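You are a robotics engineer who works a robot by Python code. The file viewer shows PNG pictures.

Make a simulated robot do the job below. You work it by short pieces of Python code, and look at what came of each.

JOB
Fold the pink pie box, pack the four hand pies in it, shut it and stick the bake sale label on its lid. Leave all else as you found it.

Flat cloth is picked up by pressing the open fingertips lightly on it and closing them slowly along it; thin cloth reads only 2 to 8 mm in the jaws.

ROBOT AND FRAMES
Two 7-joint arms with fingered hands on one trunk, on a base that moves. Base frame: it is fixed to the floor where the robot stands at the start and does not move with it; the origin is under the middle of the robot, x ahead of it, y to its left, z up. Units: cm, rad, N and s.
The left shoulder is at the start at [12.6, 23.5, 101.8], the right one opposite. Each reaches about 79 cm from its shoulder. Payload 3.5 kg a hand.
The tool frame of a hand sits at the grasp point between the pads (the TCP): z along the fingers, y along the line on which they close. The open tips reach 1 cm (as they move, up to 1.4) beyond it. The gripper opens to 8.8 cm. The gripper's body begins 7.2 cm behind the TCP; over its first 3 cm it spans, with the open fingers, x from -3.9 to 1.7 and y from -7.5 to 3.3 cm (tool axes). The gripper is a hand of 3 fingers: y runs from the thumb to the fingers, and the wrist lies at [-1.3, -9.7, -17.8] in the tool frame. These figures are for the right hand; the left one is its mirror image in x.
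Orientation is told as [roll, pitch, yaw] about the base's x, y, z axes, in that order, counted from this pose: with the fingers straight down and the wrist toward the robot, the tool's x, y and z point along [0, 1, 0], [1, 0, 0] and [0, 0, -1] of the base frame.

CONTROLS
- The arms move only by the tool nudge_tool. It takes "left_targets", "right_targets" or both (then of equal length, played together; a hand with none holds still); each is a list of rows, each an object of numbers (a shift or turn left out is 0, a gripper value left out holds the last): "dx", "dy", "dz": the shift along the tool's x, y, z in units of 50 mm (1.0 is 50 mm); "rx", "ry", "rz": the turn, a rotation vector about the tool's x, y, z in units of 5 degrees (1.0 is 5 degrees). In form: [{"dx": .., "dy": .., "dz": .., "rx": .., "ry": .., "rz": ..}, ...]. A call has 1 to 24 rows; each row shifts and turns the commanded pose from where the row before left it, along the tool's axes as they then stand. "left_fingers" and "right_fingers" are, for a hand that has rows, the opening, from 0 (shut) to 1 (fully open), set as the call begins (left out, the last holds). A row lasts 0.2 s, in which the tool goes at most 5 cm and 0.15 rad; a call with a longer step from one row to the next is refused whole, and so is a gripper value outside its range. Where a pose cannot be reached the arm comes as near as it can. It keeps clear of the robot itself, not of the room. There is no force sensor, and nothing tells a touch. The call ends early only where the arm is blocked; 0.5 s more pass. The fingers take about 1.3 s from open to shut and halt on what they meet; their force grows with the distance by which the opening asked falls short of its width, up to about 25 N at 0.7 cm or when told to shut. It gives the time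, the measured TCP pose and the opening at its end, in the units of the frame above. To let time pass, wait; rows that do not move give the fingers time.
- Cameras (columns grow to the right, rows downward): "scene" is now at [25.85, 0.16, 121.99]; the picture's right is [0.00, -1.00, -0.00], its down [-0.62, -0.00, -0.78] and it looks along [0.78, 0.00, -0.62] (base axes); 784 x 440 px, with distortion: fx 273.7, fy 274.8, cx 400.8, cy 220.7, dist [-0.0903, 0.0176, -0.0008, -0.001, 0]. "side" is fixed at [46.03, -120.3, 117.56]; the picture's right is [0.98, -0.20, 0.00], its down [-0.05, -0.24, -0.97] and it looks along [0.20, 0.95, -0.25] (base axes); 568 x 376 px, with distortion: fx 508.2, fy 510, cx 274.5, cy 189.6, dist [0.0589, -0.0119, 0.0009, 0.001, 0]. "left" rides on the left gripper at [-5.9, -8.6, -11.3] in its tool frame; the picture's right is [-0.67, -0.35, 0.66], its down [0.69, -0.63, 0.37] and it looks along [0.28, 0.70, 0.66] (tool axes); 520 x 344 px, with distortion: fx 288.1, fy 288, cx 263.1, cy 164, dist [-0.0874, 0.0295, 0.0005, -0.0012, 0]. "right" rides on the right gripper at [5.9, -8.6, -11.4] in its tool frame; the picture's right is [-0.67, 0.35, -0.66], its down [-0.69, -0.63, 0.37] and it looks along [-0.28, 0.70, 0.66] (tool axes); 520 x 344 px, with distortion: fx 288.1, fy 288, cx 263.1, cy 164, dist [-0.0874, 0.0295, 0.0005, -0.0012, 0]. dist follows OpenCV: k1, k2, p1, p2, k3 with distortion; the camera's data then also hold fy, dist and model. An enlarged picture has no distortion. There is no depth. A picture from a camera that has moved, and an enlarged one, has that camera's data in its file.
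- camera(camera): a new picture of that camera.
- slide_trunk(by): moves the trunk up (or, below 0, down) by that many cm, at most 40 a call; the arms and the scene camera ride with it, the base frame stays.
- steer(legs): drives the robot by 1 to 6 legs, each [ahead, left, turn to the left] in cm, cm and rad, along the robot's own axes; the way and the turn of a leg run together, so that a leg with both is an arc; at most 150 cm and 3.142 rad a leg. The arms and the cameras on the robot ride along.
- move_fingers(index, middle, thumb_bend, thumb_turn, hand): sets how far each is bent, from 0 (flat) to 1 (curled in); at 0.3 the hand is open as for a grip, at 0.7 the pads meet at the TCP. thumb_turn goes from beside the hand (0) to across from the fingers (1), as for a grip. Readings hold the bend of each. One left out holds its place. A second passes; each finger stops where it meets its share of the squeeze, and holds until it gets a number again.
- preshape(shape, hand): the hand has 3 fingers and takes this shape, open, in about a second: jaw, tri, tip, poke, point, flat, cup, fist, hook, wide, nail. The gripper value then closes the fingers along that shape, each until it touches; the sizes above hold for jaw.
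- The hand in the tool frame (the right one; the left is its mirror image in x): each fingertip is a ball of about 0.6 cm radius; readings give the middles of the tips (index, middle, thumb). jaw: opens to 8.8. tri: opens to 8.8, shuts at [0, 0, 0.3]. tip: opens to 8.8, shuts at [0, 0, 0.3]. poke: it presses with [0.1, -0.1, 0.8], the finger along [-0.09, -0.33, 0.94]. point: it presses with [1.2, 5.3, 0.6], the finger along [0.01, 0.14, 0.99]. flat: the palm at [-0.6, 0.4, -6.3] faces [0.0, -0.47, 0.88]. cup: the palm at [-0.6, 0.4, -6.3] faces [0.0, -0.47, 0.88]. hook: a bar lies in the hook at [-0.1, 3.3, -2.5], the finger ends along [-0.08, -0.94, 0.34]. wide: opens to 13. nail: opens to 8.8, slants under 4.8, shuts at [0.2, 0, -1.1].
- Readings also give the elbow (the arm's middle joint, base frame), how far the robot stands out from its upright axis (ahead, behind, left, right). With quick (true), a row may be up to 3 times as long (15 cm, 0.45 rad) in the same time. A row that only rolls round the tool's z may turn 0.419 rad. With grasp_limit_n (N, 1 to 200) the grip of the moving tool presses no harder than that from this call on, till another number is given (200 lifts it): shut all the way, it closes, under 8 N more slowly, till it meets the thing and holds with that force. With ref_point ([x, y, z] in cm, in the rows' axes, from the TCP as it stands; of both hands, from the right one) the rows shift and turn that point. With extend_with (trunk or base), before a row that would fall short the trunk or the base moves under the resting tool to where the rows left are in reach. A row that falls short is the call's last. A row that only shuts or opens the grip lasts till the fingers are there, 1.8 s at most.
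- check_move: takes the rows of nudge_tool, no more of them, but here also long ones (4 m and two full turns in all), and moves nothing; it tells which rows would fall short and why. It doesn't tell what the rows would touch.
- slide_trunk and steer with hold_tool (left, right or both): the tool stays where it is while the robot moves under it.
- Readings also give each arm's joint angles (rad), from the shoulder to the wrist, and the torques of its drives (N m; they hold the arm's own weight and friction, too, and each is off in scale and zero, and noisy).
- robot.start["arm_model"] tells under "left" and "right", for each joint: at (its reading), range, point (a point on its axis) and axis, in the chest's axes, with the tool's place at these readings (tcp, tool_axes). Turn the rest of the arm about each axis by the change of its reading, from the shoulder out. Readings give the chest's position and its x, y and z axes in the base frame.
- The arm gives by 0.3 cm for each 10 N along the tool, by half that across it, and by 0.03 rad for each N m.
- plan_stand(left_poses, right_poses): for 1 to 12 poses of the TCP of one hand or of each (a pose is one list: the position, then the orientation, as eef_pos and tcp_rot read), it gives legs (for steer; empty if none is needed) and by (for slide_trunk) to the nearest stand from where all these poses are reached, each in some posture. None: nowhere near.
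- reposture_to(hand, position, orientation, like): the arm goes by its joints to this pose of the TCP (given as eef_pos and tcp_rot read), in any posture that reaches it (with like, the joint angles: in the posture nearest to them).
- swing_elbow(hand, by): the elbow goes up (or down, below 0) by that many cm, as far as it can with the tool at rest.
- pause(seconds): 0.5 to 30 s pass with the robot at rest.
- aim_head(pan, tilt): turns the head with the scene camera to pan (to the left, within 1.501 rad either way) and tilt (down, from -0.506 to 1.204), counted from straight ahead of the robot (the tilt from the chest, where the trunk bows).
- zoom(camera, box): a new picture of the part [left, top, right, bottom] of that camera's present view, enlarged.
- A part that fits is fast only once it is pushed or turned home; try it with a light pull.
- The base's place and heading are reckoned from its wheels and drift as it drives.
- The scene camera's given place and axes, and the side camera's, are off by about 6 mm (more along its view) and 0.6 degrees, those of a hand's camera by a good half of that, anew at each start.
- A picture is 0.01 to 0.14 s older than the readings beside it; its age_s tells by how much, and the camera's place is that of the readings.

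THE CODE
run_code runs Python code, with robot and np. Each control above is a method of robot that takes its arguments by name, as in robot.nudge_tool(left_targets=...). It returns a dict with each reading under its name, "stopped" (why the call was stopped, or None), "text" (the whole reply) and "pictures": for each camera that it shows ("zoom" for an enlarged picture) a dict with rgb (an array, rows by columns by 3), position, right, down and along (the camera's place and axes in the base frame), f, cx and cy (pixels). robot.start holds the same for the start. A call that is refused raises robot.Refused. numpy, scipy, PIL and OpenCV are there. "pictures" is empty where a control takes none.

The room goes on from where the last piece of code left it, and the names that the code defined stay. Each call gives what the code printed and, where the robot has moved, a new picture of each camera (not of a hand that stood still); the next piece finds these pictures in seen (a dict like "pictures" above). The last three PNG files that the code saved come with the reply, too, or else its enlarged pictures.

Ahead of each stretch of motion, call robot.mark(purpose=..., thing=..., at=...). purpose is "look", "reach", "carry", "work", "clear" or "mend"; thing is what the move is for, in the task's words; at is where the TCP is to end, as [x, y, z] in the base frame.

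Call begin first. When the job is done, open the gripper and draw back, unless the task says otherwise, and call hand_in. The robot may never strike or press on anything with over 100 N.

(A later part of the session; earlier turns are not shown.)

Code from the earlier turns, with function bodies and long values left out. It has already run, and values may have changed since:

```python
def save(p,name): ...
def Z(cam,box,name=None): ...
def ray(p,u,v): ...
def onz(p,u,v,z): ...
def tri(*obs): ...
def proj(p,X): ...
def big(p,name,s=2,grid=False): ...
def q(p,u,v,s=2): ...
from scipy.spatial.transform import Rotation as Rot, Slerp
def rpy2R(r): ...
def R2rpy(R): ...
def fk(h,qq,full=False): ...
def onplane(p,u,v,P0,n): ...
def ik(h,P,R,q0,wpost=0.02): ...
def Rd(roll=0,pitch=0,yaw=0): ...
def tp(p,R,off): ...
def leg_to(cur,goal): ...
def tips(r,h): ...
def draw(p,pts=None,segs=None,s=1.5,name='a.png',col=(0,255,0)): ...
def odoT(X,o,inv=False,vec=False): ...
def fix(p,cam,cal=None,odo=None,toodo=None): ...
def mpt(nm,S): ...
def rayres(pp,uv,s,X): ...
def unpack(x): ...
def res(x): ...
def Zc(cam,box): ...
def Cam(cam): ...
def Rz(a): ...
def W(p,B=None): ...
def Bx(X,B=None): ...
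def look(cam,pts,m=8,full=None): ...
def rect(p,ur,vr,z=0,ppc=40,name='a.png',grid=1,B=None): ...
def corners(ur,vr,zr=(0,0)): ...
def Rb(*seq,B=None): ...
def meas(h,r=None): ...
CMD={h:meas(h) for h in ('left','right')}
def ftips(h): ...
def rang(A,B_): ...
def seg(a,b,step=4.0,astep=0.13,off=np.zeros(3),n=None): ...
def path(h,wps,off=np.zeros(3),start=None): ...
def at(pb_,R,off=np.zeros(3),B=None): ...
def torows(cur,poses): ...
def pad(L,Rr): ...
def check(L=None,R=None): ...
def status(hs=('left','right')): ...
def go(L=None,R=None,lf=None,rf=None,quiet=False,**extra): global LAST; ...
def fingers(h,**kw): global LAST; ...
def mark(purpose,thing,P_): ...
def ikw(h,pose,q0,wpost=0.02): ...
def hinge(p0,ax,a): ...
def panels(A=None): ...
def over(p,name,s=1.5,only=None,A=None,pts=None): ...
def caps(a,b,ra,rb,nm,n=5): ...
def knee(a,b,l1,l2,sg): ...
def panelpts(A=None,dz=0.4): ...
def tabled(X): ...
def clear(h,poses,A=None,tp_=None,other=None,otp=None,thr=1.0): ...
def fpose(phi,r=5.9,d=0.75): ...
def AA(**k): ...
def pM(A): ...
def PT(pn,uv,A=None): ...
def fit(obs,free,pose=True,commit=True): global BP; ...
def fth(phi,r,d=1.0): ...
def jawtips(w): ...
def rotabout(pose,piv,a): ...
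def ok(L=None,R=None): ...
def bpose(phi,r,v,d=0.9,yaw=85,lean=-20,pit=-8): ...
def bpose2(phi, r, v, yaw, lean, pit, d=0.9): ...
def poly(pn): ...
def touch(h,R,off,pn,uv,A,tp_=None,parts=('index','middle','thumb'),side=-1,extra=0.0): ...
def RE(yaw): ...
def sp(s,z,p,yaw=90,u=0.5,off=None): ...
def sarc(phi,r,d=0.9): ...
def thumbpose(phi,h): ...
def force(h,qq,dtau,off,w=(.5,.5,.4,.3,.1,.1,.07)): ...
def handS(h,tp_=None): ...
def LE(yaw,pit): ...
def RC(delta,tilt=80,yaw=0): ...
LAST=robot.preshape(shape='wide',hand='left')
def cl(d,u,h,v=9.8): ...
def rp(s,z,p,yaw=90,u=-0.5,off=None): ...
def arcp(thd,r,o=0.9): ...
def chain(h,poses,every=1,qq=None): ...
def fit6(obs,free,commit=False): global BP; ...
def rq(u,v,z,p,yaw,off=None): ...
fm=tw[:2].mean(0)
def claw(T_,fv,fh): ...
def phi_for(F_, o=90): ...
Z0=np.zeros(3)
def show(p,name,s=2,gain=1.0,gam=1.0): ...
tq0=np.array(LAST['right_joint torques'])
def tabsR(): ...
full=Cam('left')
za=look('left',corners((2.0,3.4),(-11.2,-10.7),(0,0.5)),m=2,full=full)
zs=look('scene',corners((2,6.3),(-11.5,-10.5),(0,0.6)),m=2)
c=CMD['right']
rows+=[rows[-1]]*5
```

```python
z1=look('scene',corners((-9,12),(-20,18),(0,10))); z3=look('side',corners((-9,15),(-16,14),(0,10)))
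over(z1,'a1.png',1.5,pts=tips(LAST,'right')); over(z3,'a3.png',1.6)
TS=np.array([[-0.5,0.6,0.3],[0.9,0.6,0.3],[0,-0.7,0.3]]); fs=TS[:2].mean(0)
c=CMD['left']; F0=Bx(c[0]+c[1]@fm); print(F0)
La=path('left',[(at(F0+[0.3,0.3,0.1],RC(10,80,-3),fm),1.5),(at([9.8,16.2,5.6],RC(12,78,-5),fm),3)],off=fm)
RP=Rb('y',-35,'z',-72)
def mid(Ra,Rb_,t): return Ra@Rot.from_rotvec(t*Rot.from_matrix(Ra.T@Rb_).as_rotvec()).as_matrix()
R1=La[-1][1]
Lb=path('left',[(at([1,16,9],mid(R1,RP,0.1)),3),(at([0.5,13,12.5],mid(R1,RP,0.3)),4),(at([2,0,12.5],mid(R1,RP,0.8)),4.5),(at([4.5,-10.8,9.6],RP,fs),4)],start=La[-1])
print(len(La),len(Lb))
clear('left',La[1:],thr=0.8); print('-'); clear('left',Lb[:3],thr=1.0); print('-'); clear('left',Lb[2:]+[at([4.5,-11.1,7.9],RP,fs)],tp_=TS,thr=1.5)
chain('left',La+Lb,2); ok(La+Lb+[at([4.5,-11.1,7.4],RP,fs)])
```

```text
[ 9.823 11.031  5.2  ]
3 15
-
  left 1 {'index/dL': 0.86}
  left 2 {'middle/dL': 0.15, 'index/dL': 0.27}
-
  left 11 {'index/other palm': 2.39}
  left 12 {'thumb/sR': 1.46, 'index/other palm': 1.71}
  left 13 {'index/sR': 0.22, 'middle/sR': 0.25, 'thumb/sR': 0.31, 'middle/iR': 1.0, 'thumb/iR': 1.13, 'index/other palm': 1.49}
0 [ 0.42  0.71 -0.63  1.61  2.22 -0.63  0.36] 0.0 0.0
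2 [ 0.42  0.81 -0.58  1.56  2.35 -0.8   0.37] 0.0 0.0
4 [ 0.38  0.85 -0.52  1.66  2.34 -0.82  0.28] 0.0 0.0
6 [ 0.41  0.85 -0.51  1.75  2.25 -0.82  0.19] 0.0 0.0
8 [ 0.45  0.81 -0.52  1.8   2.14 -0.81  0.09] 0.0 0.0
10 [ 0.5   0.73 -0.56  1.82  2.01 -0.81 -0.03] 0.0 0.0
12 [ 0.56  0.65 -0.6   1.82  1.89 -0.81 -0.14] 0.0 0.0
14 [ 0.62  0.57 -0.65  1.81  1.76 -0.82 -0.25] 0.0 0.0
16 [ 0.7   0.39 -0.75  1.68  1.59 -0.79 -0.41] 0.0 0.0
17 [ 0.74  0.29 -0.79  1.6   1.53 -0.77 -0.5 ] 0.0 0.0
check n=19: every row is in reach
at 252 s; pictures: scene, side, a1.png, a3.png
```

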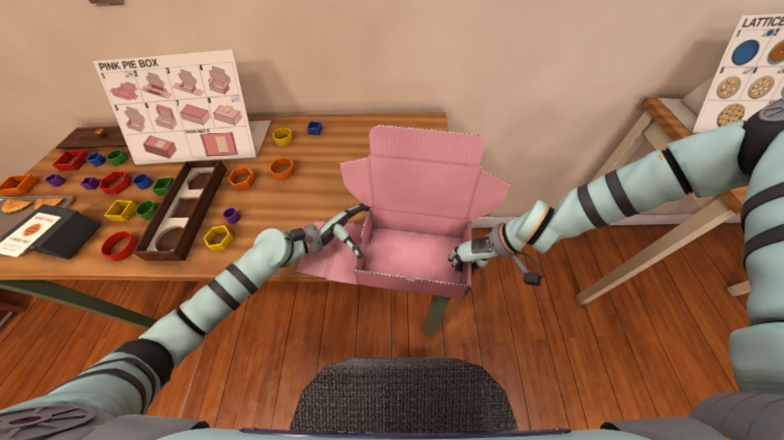

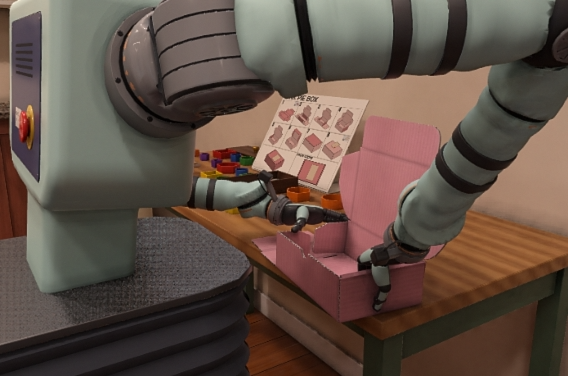

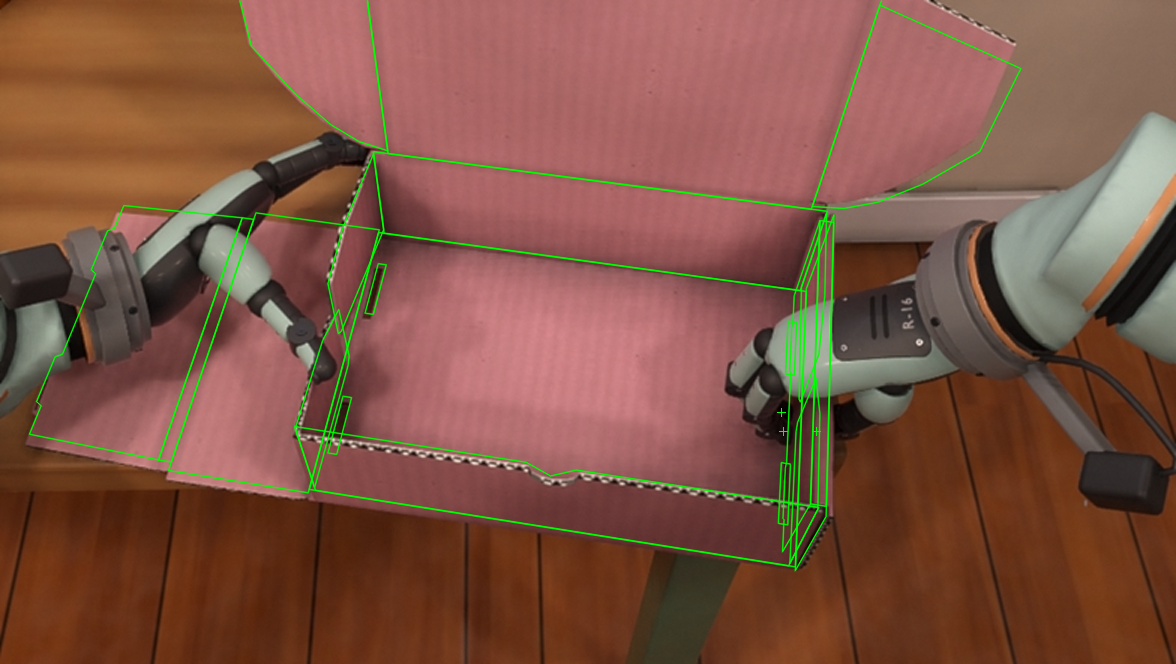

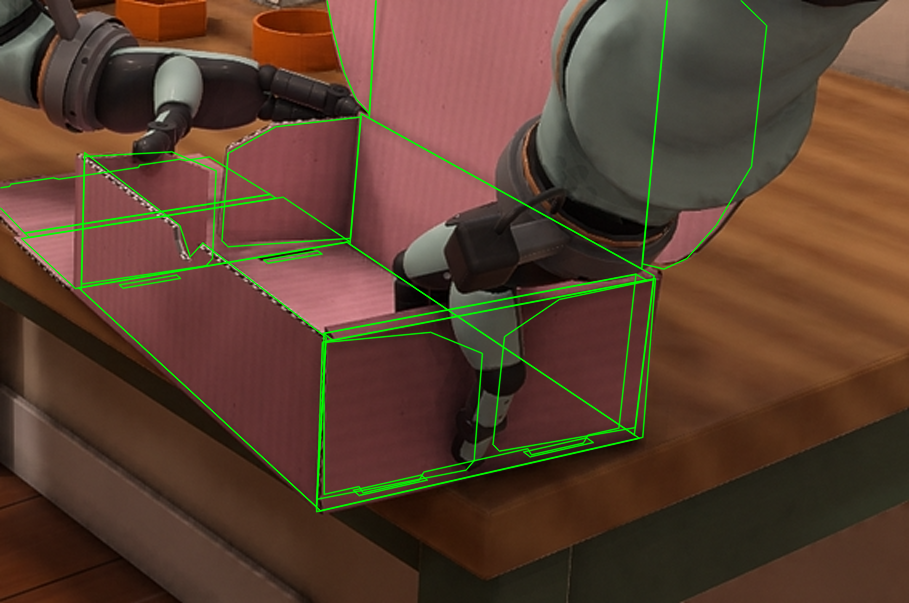

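```python
mark('clear','pink pie box: back wall and ear',La[-1][0])
go(L=La,quiet=True)
CMD['left']=meas('left')
R1=CMD['left'][1]
Lb=path('left',[(at([-0.3,16.3,8.3],mid(R1,RP,0.1)),2.5),(at([0,13.5,12.3],mid(R1,RP,0.3)),4),(at([2,0,12.5],mid(R1,RP,0.8)),4.5),(at([4.5,-10.8,9.5],RP,fs),4)])
if ok(Lb):
    mark('reach','pink pie box: top of the right wall',Lb[-1][0])
    go(L=Lb,lf=0.0)
    print(LAST['left_fingertips'])
    pl=Cam('left'); over(pl,'a_left.png',2,only=['sR','iR','base','B'],pts=tips(LAST,'left'))
    z1=look('scene',corners((-9,10),(-14,-4),(0,10))); over(z1,'a1.png',1.3,only=['sR','iR','base','B'],pts=tips(LAST,'left'))
    z3=look('side',corners((-9,9),(-14,-8),(0,12))); over(z3,'a3.png',1.6,only=['sR','iR','base','B'],pts=tips(LAST,'left'))
```

```text
check n=15: every row is in reach
t 257.4
left tcp [  4.13 -10.45   9.29] err [ 0.03 -0.22 -0.11] [ 0.3 -0.1 -0. ] w 2.28 bend [0.64, 0.62, 0.56, 1.0]
   tips [[3.99, -11.72, 9.7], [5.36, -11.43, 9.84], [3.7, -8.84, 7.73]] tq [10.16, 0.68, 3.9, 4.32, 0.17, 0.44, 0.14] q [0.74, 0.3, -0.8, 1.61, 1.5, -0.76, -0.48] elb [-20.  28.  15.]
right tcp [ -1.34 -11.44   1.62] err [-0.04  0.03  0.12] [ 0.1 -0.2  0.3] w 1.18 bend [0.7, 0.67, 0.66, 1.0]
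   tips [[-1.74, -10.5, 1.55], [-0.44, -10.36, 1.44], [-1.29, -12.13, 1.5]] tq [7.02, 2.42, 2.69, 0.32, 0.03, -0.02, -0.05] q [1.69, 0.98, -2.27, 2.0, 0.31, -0.02, 0.99] elb [ -3. -38.  43.]
[[-0.52, 1.19, 0.32], [0.87, 1.39, 0.3], [0.08, -2.26, 0.33]]
at 258 s; pictures: scene, left, side, a_left.png, a1.png, a3.png
```

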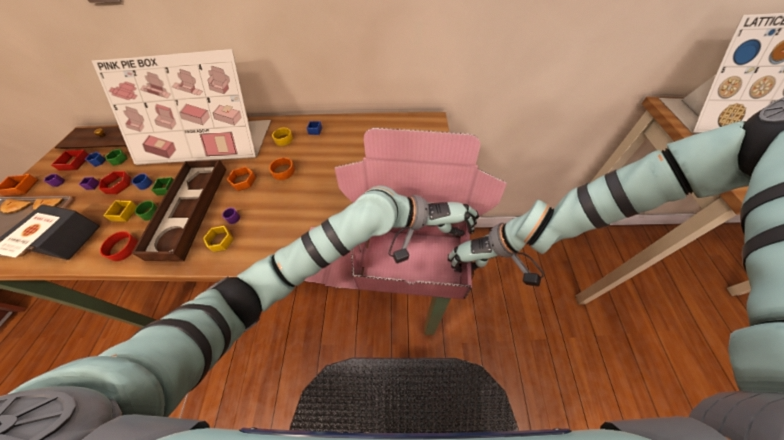

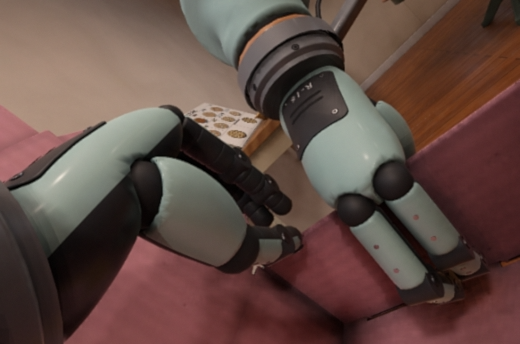

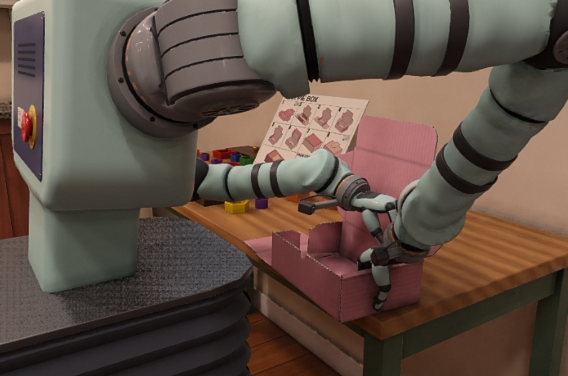

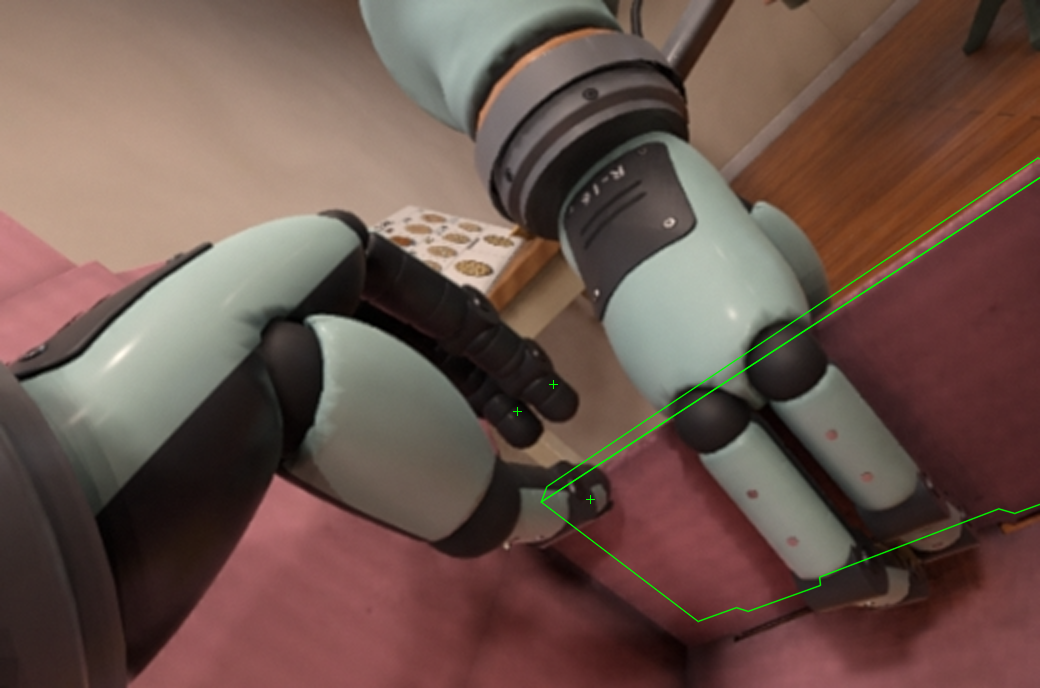

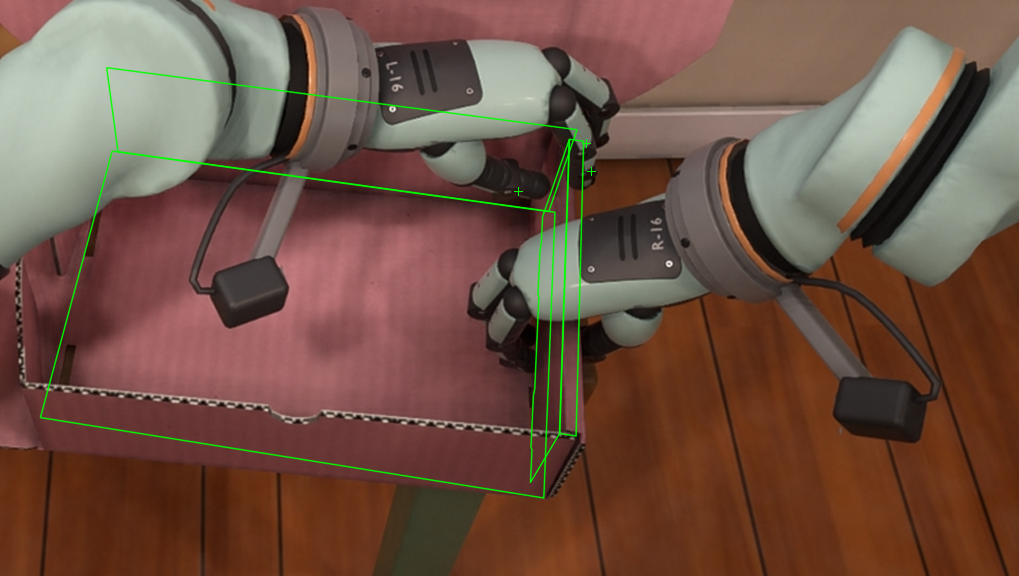

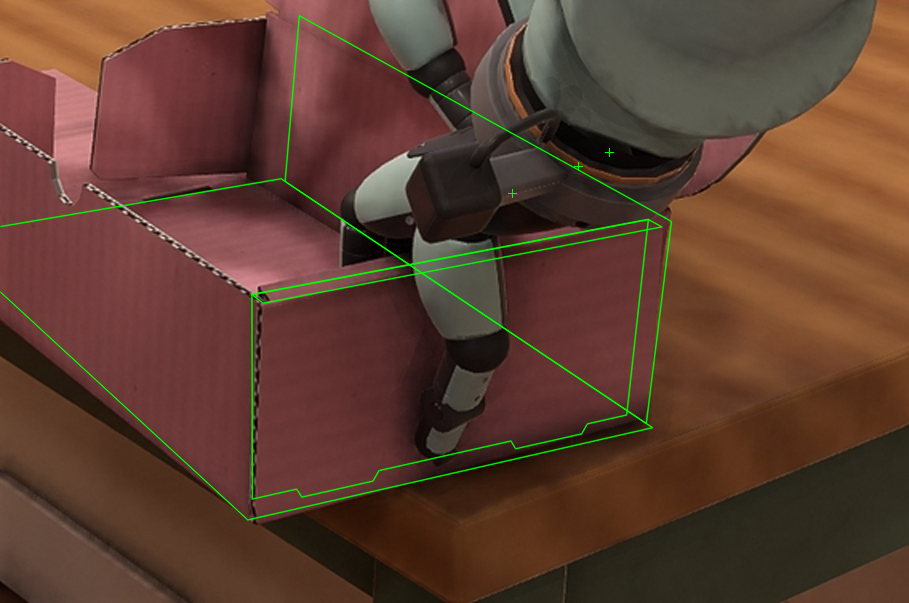

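```python
z1=look('scene',corners((-10,10),(-14,20),(0,8))); over(z1,'a1.png',1.5,only=[])
z3=look('side',corners((-10,10),(-14,20),(0,8))); over(z3,'a3.png',1.6,only=[])
zl=Zc('left',[300,220,520,344]); show(zl,'a_left.png',2,1.6,0.75)
```

```text
at 258 s; pictures: a1.png, a3.png, a_left.png
```

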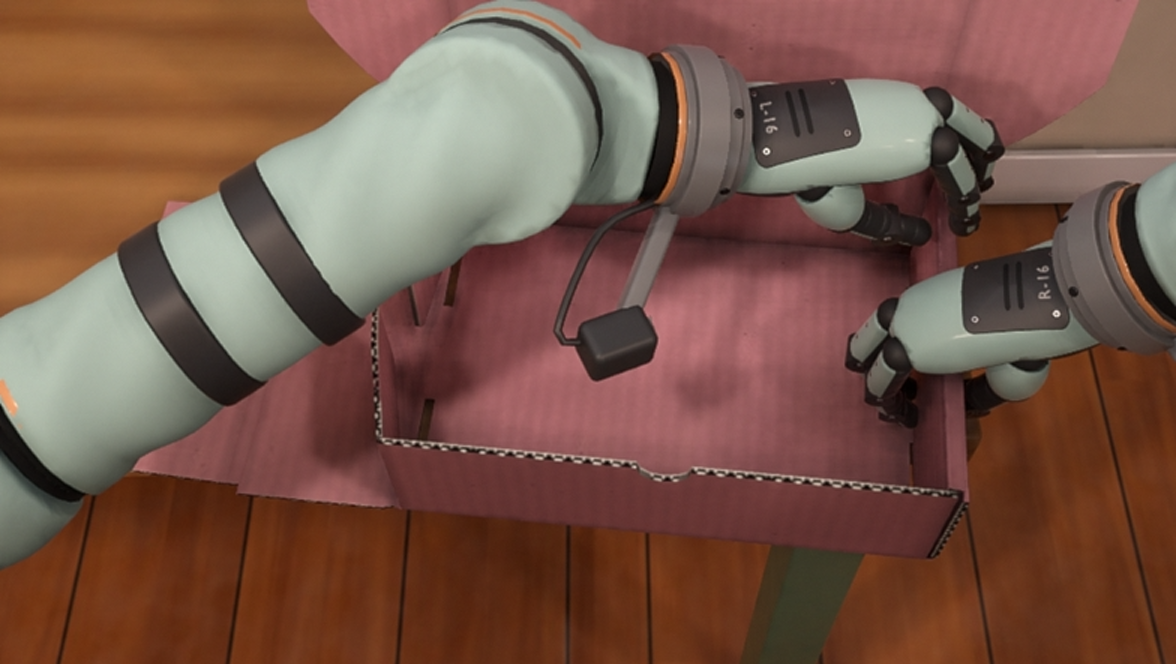

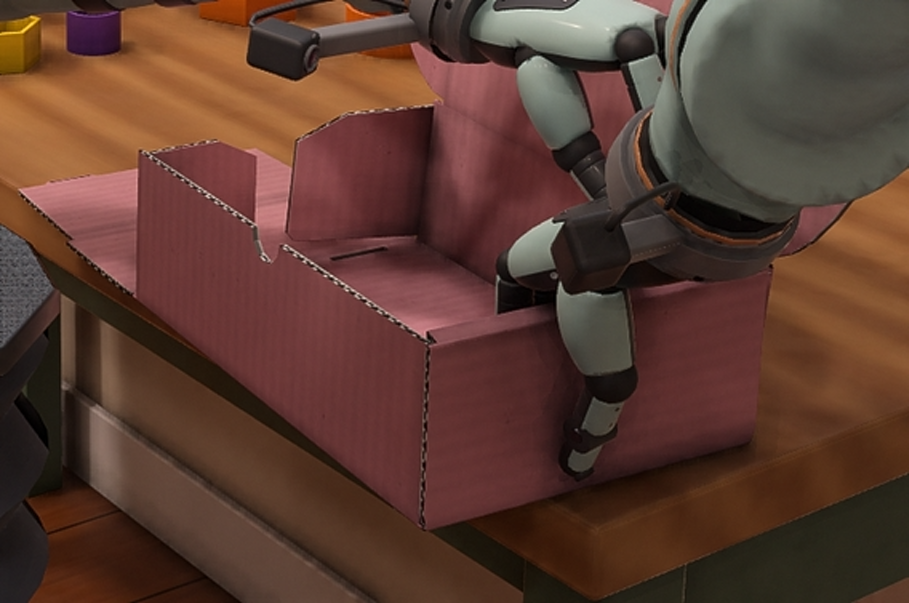

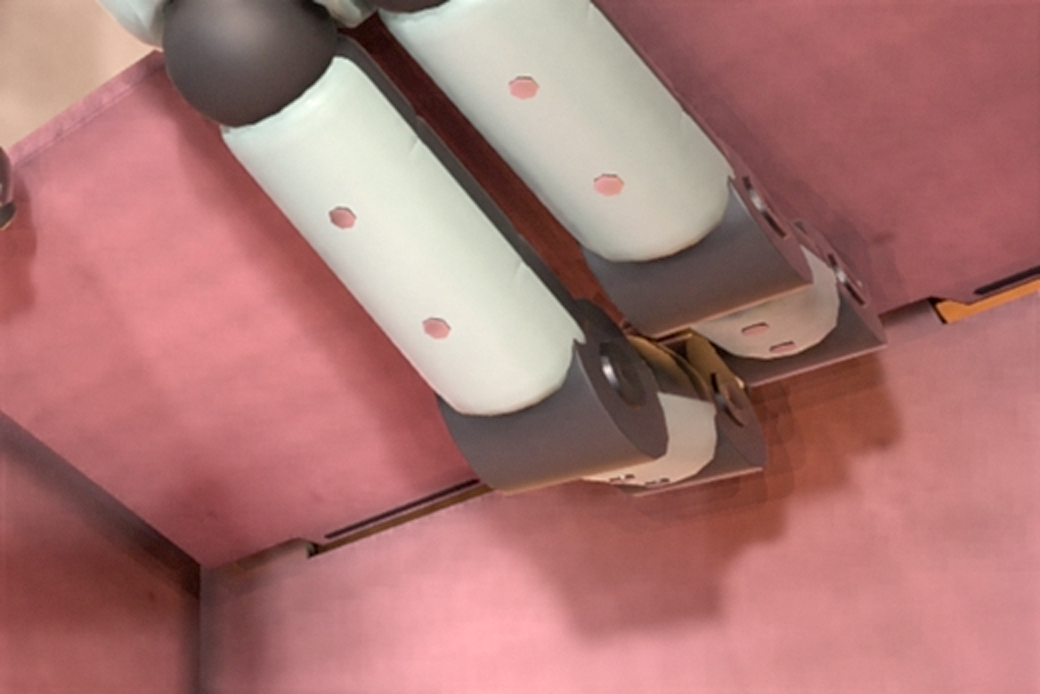

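```python
obs=[(z3,1.6,[('oR',(-7.8,-18.95),(427,345)),('oR',(7.8,-18.95),(772,270)),('F',(-14.75,11.5),(143,152)),('B',(14.72,11.5),(436,103)),('base',(-7.7,-11.82),(422,524)),('eBL',(12.97,18.7),(297,141)),('base',(7.62,11.5),(418,236)),('iL',(-7.08,26.5),(19,189))]),
     (z1,1.5,[('F',(-14.75,11.5),(380,437)),('F',(-14.75,-11.5),(955,493)),('oR',(-7.8,-18.95),(965,503)),('oL',(-7.8,18.95),(238,489)),('iL',(7.08,26.5),(167,202)),('base',(2.47,11.15),(449,305)),('base',(-2.47,11.15),(430,400)),('base',(-7.7,-11.82),(933,555)),('base',(7.62,-11),(912,253))])]
fit(obs,['F','B','oR','eBL']); status()
pl=Cam('left'); over(pl,'a_left.png',2,only=['sR','iR','base','B'],pts=W([[u,-11.82+0.85,7.5] for u in (-5,-3,3,5,7.35)]))
```

```text
pose in T [-12.84 -14.71   0.  ] rot -6.6 {'F': 91.2, 'B': 84.4, 'oR': 89.6, 'eBL': 84.7} res [0.15 0.2  0.1  0.07 0.18 0.01 0.26 0.17 0.02 0.05 0.08 0.11 0.17 0.01 0.1  0.15 0.33]
left tcp [  4.01 -10.96   9.29] err [ 0.01 -0.22 -0.11] [ 0.3 -0.1 -0. ] w 2.28 bend [0.64, 0.62, 0.56, 1.0]
   tips [[3.79, -12.21, 9.7], [5.18, -12.02, 9.84], [3.68, -9.32, 7.73]] tq [10.16, 0.68, 3.9, 4.32, 0.17, 0.44, 0.14] q [0.74, 0.3, -0.8, 1.61, 1.5, -0.76, -0.48] elb [-18.  28.  15.]
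right tcp [ -1.51 -11.6    1.62] err [-0.03  0.03  0.12] [ 0.1 -0.2  0.3] w 1.18 bend [0.7, 0.67, 0.66, 1.0]
   tips [[-1.85, -10.63, 1.55], [-0.55, -10.58, 1.44], [-1.51, -12.29, 1.5]] tq [7.02, 2.42, 2.69, 0.32, 0.03, -0.02, -0.05] q [1.69, 0.98, -2.27, 2.0, 0.31, -0.02, 0.99] elb [ -5. -38.  43.]
at 258 s; pictures: a_left.png
```

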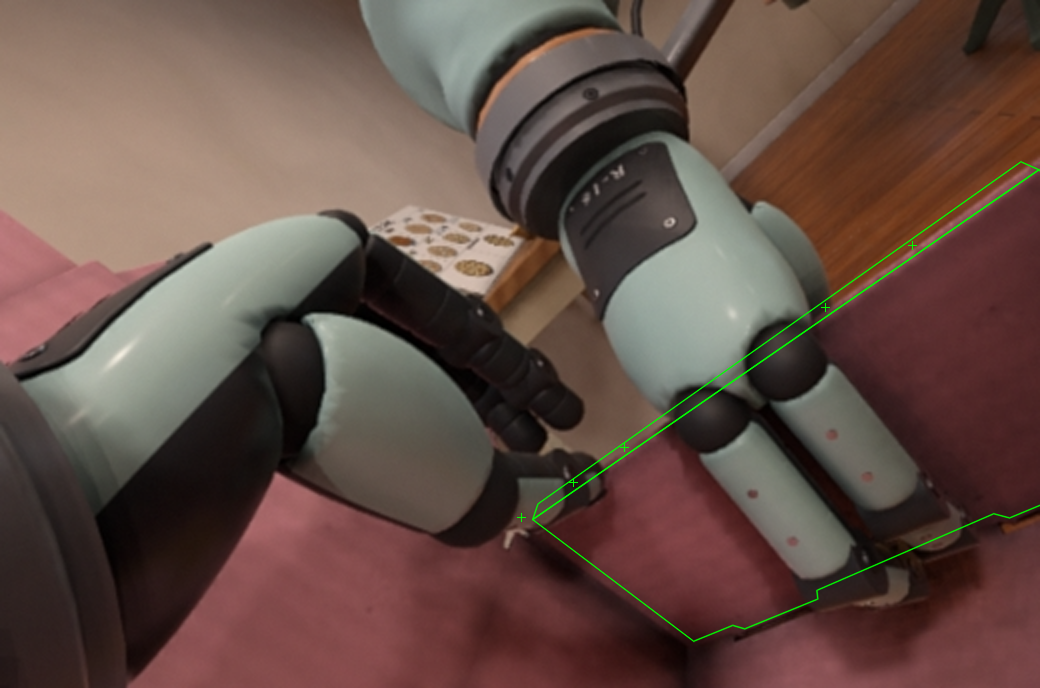

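```python
CMD['left']=meas('left'); RP=Rb('y',-33,'z',-77)
Pa=at([4.3,-11.1,9.0],RP,fs); Pb=at([4.3,-11.1,8.0],RP,fs); Pc=at([4.3,-11.1,7.2],RP,fs)
L=seg(CMD['left'],Pa,n=2)+[Pa]*2+seg(Pa,Pb,n=2)+seg(Pb,Pc,n=3)+[Pc]*2
clear('left',[Pb],tp_=TS,thr=1.2)
tq0=np.array(LAST['left_joint torques'])
mark('work','pink pie box: press the right wall top down',Pc[0])
go(L=L,lf=0.0)
print(LAST['left_fingertips'],force('left',np.array(LAST['left_joint angles']),np.array(LAST['left_joint torques'])-tq0,fs))
zl=Zc('left',[300,200,520,344]); show(zl,'a_left.png',2,1.6,0.75)
zc=look('side',corners((-8,3),(-12.3,-10.5),(2,9)),m=6); show(zc,'a3.png',1.6,1.5,0.8)
zs=look('scene',corners((-8,8),(-13,-9),(0,8)),m=3); show(zs,'a2.png',1.3)
```

```text
left 0 {'index/iR': 0.31, 'middle/iR': 0.33, 'thumb/iR': 0.42, 'index/other palm': 1.55}
t 260.8
left tcp [  3.84 -10.27   7.14] err [-0.12  0.23  0.02] [0.1 0.3 0.1] w 0.02 bend [0.72, 0.72, 0.74, 1.0]
   tips [[3.19, -10.24, 6.89], [4.8, -10.3, 6.95], [4.0, -10.29, 7.2]] tq [10.69, 0.21, 3.58, 4.16, 0.29, 0.34, 0.09] q [0.73, 0.3, -0.81, 1.57, 1.56, -0.78, -0.55] elb [-18.  29.  15.]
right tcp [ -1.48 -11.6    1.61] err [-0.    0.03  0.11] [ 0.1 -0.2  0.3] w 1.18 bend [0.7, 0.67, 0.66, 1.0]
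   tips [[-1.82, -10.63, 1.54], [-0.51, -10.58, 1.43], [-1.47, -12.27, 1.57]] tq [6.84, 2.21, 2.77, 0.7, 0.05, 0.12, -0.03] q [1.69, 0.98, -2.27, 2.0, 0.31, -0.02, 0.99] elb [ -5. -38.  43.]
[[-0.62, -0.28, 0.12], [0.93, 0.11, 0.29], [0.16, 0.08, -0.02]] (array([0.384, 0.839, 0.438]), array([ 0.66, -0.09,  0.04, -0.21,  0.07, -0.06, -0.06]))
at 261 s; pictures: scene, left, side, a_left.png, a3.png, a2.png
```

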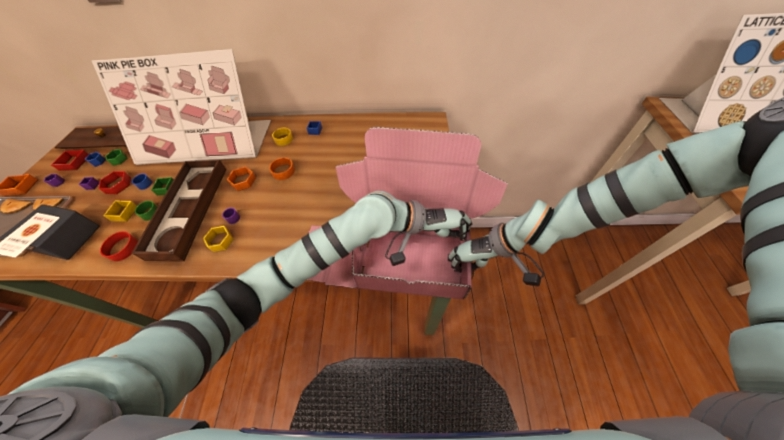

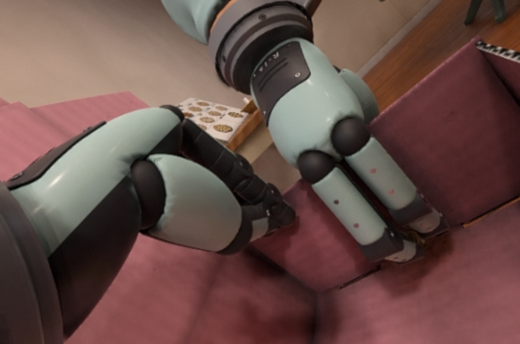

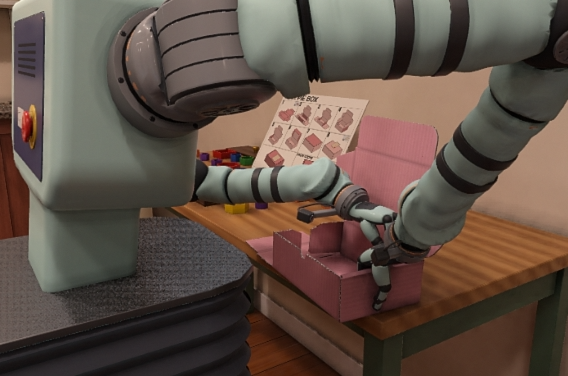

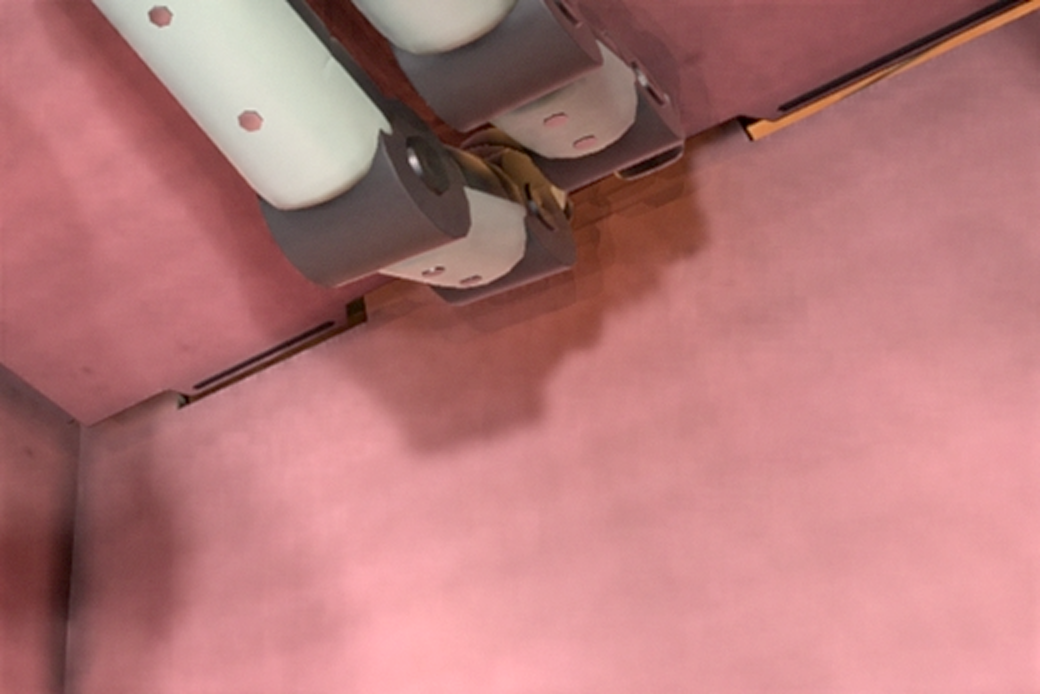

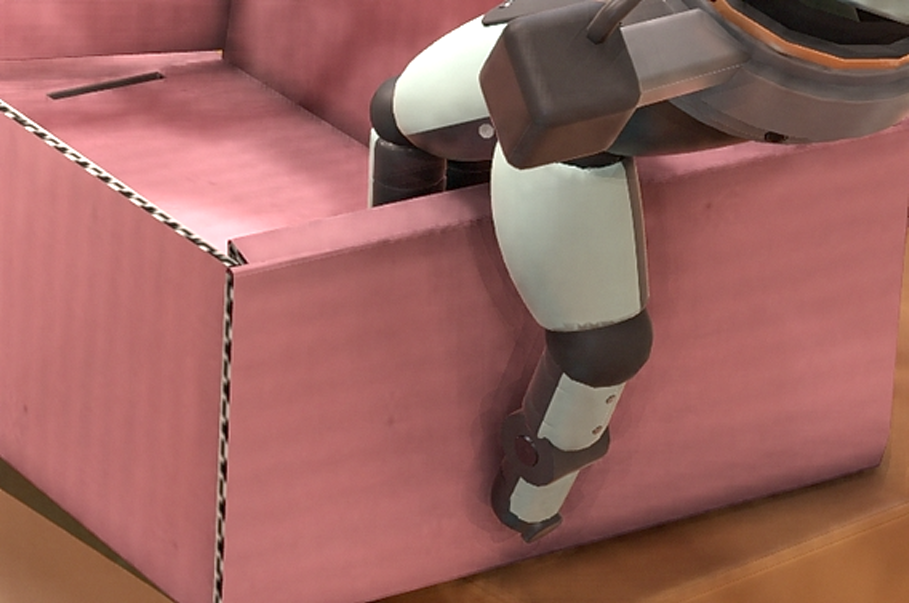

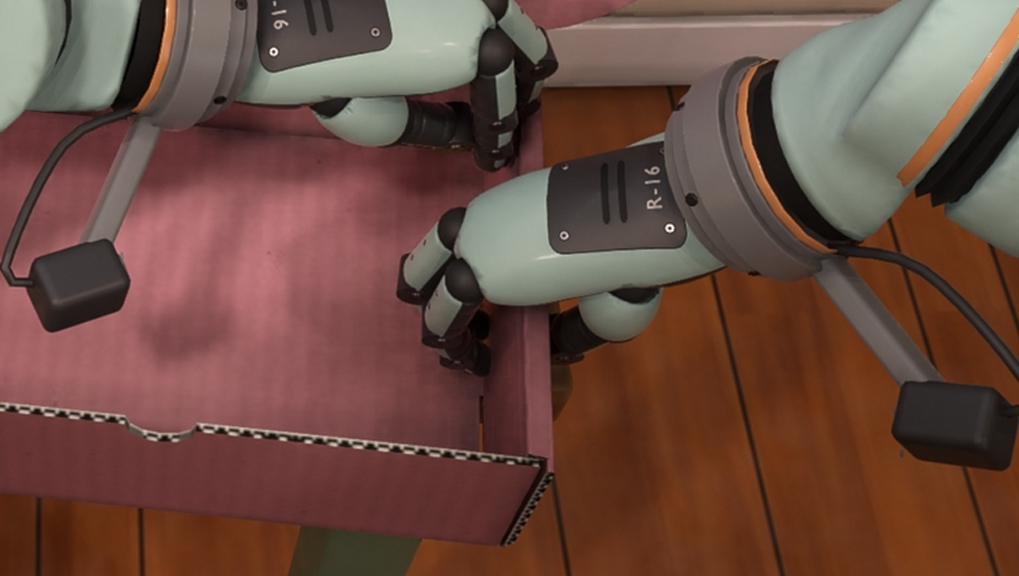

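```python
TS=ftips('left').copy(); fs=TS[:2].mean(0)
CMD['left']=meas('left'); RP=Rb('y',-30,'z',-80)
P0=at([4.2,-10.3,8.4],RP,fs); Pa=at([4.3,-11.25,8.6],RP,fs); Pb=at([4.3,-11.25,8.0],RP,fs); Pc=at([4.3,-11.25,7.25],RP,fs)
L=seg(CMD['left'],P0,n=2)+seg(P0,Pa,n=1)+[Pa]+seg(Pa,Pb,n=1)+seg(Pb,Pc,n=3)+[Pc]
clear('left',[Pb],tp_=TS,thr=1.2)
tq0=np.array(LAST['left_joint torques'])
mark('work','pink pie box: press the right wall top down',Pc[0])
go(L=L)
print(LAST['left_fingertips'],force('left',np.array(LAST['left_joint angles']),np.array(LAST['left_joint torques'])-tq0,fs))
zl=Zc('left',[300,200,520,344]); show(zl,'a_left.png',2,1.6,0.75)
zc=look('side',corners((-8,3),(-12.3,-10.5),(2,9)),m=6); show(zc,'a3.png',1.6,1.5,0.8)
zs=look('scene',corners((-8,8),(-13,-9),(0,8)),m=3); show(zs,'a2.png',1.3)
```

```text
left 0 {'index/iR': 0.27, 'middle/iR': 0.33, 'thumb/iR': 0.45, 'middle/sR': 1.11, 'index/other palm': 1.46}
t 263.1
left tcp [  4.16 -11.17   8.03] err [0.02 0.08 0.56] [-0.6 -0.4 -0.1] w 0.02 bend [0.73, 0.71, 0.75, 1.0]
   tips [[3.61, -10.88, 7.7], [4.99, -11.42, 7.87], [4.28, -11.28, 8.03]] tq [4.69, 3.18, -2.19, -1.74, -0.94, -2.11, -0.03] q [0.81, 0.28, -0.83, 1.52, 1.61, -0.84, -0.53] elb [-16.  28.  16.]
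right tcp [ -1.58 -11.61   1.47] err [-0.11  0.02 -0.03] [-0.1 -0.2  0.3] w 1.18 bend [0.7, 0.67, 0.66, 1.0]
   tips [[-1.6, -10.69, 1.39], [-0.54, -10.72, 1.31], [-1.37, -12.41, 1.37]] tq [7.53, 2.82, 3.19, 0.24, 0.0, -0.18, -0.06] q [1.69, 0.98, -2.27, 2.0, 0.31, -0.01, 0.99] elb [ -5. -38.  43.]
[[-0.5, -0.49, 0.09], [0.77, 0.26, 0.34], [0.1, 0.11, 0.07]] (array([ 1.224,  0.267, 17.354]), array([ 0.85, -0.15,  0.08, -0.56,  0.13, -0.05,  0.01]))
at 263 s; pictures: scene, left, side, a_left.png, a3.png, a2.png
```

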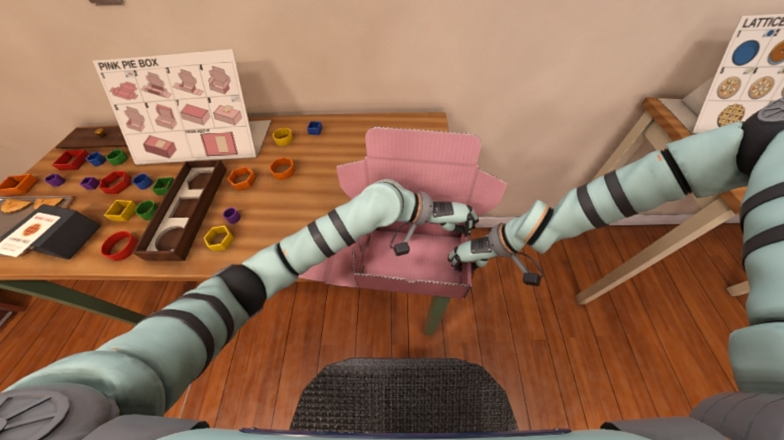

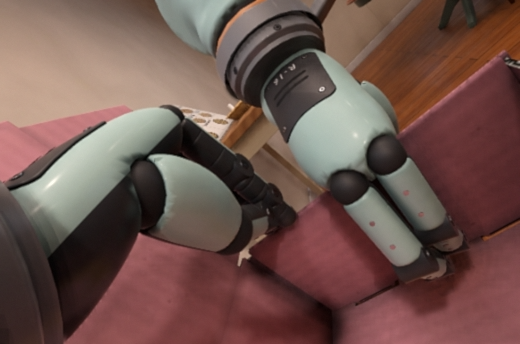

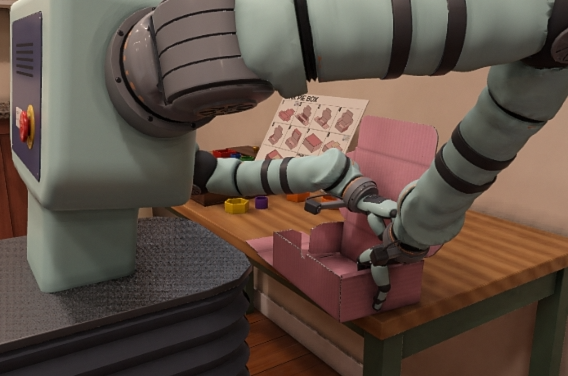

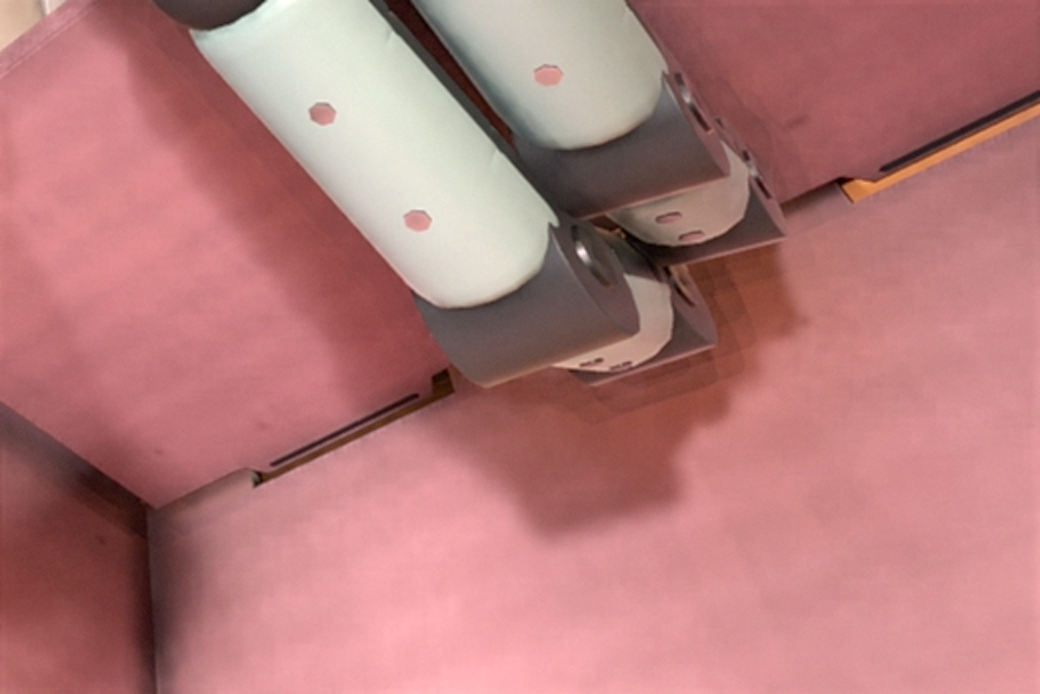

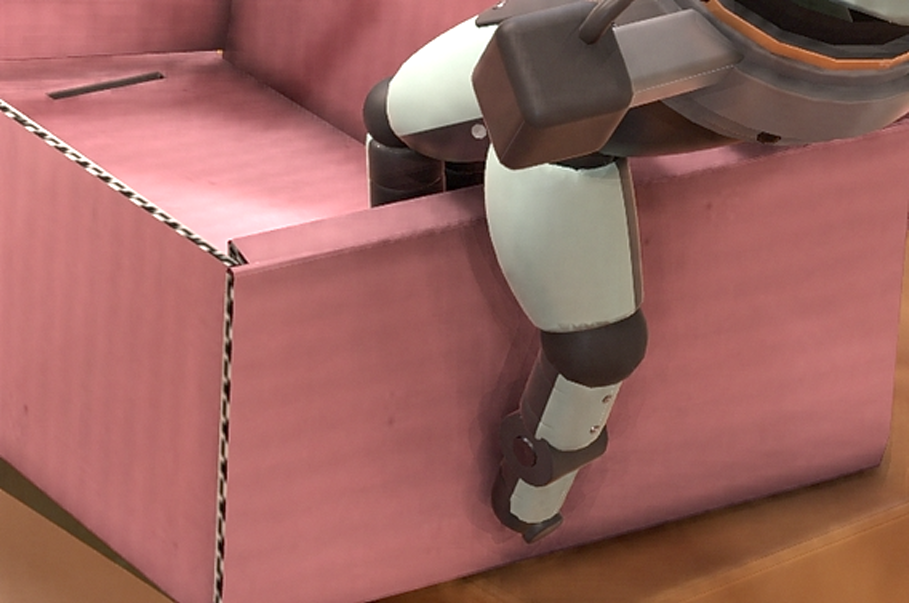

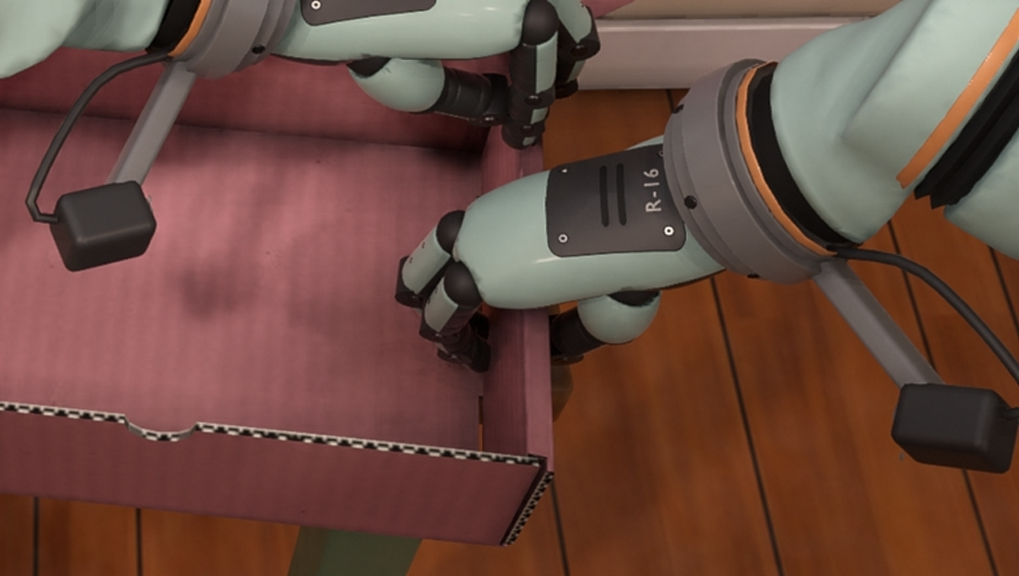

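```python
c=CMD['right']
mark('work','pink pie box: press the right wall top down',c[0])
go(R=[c]*5,rf=0.0,grasp_limit_n=7)
print(LAST['right_fingertips'],force('left',np.array(LAST['left_joint angles']),np.array(LAST['left_joint torques'])-tq0,fs))
zl=Zc('left',[300,200,520,344]); show(zl,'a_left.png',2,1.6,0.75)
zc=look('side',corners((-8,3),(-12.3,-10.5),(2,9)),m=6); show(zc,'a3.png',1.6,1.5,0.8)
```

```text
t 264.2
left tcp [  4.   -11.24   8.18] err [-0.14  0.01  0.71] [-0.7 -0.4 -0.6] w 0.02 bend [0.72, 0.71, 0.72, 1.0]
   tips [[3.47, -11.11, 7.9], [5.05, -11.37, 7.92], [4.27, -11.28, 8.21]] tq [5.06, 5.63, -0.09, -2.94, -1.6, -1.68, -0.07] q [0.81, 0.28, -0.83, 1.52, 1.61, -0.84, -0.54] elb [-16.  28.  16.]
right tcp [ -1.5  -11.54   1.49] err [-0.03  0.09 -0.01] [ 0.1 -0.4  0.2] w 1.17 bend [0.69, 0.66, 0.66, 1.0]
   tips [[-2.0, -10.55, 1.23], [-0.57, -10.54, 1.18], [-1.56, -12.35, 1.26]] tq [7.22, 2.64, 2.23, 1.23, 0.04, 0.33, 0.01] q [1.69, 0.98, -2.27, 2.0, 0.31, -0.01, 0.99] elb [ -5. -38.  43.]
[[0.56, 0.96, 0.26], [-0.87, 1.06, 0.32], [0.01, -0.81, 0.23]] (array([-3.844, -1.608, 16.618]), array([ 0.2 ,  0.07,  0.07, -0.58,  0.11,  0.04,  0.14]))
at 264 s; pictures: scene, side, a_left.png, a3.png
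```

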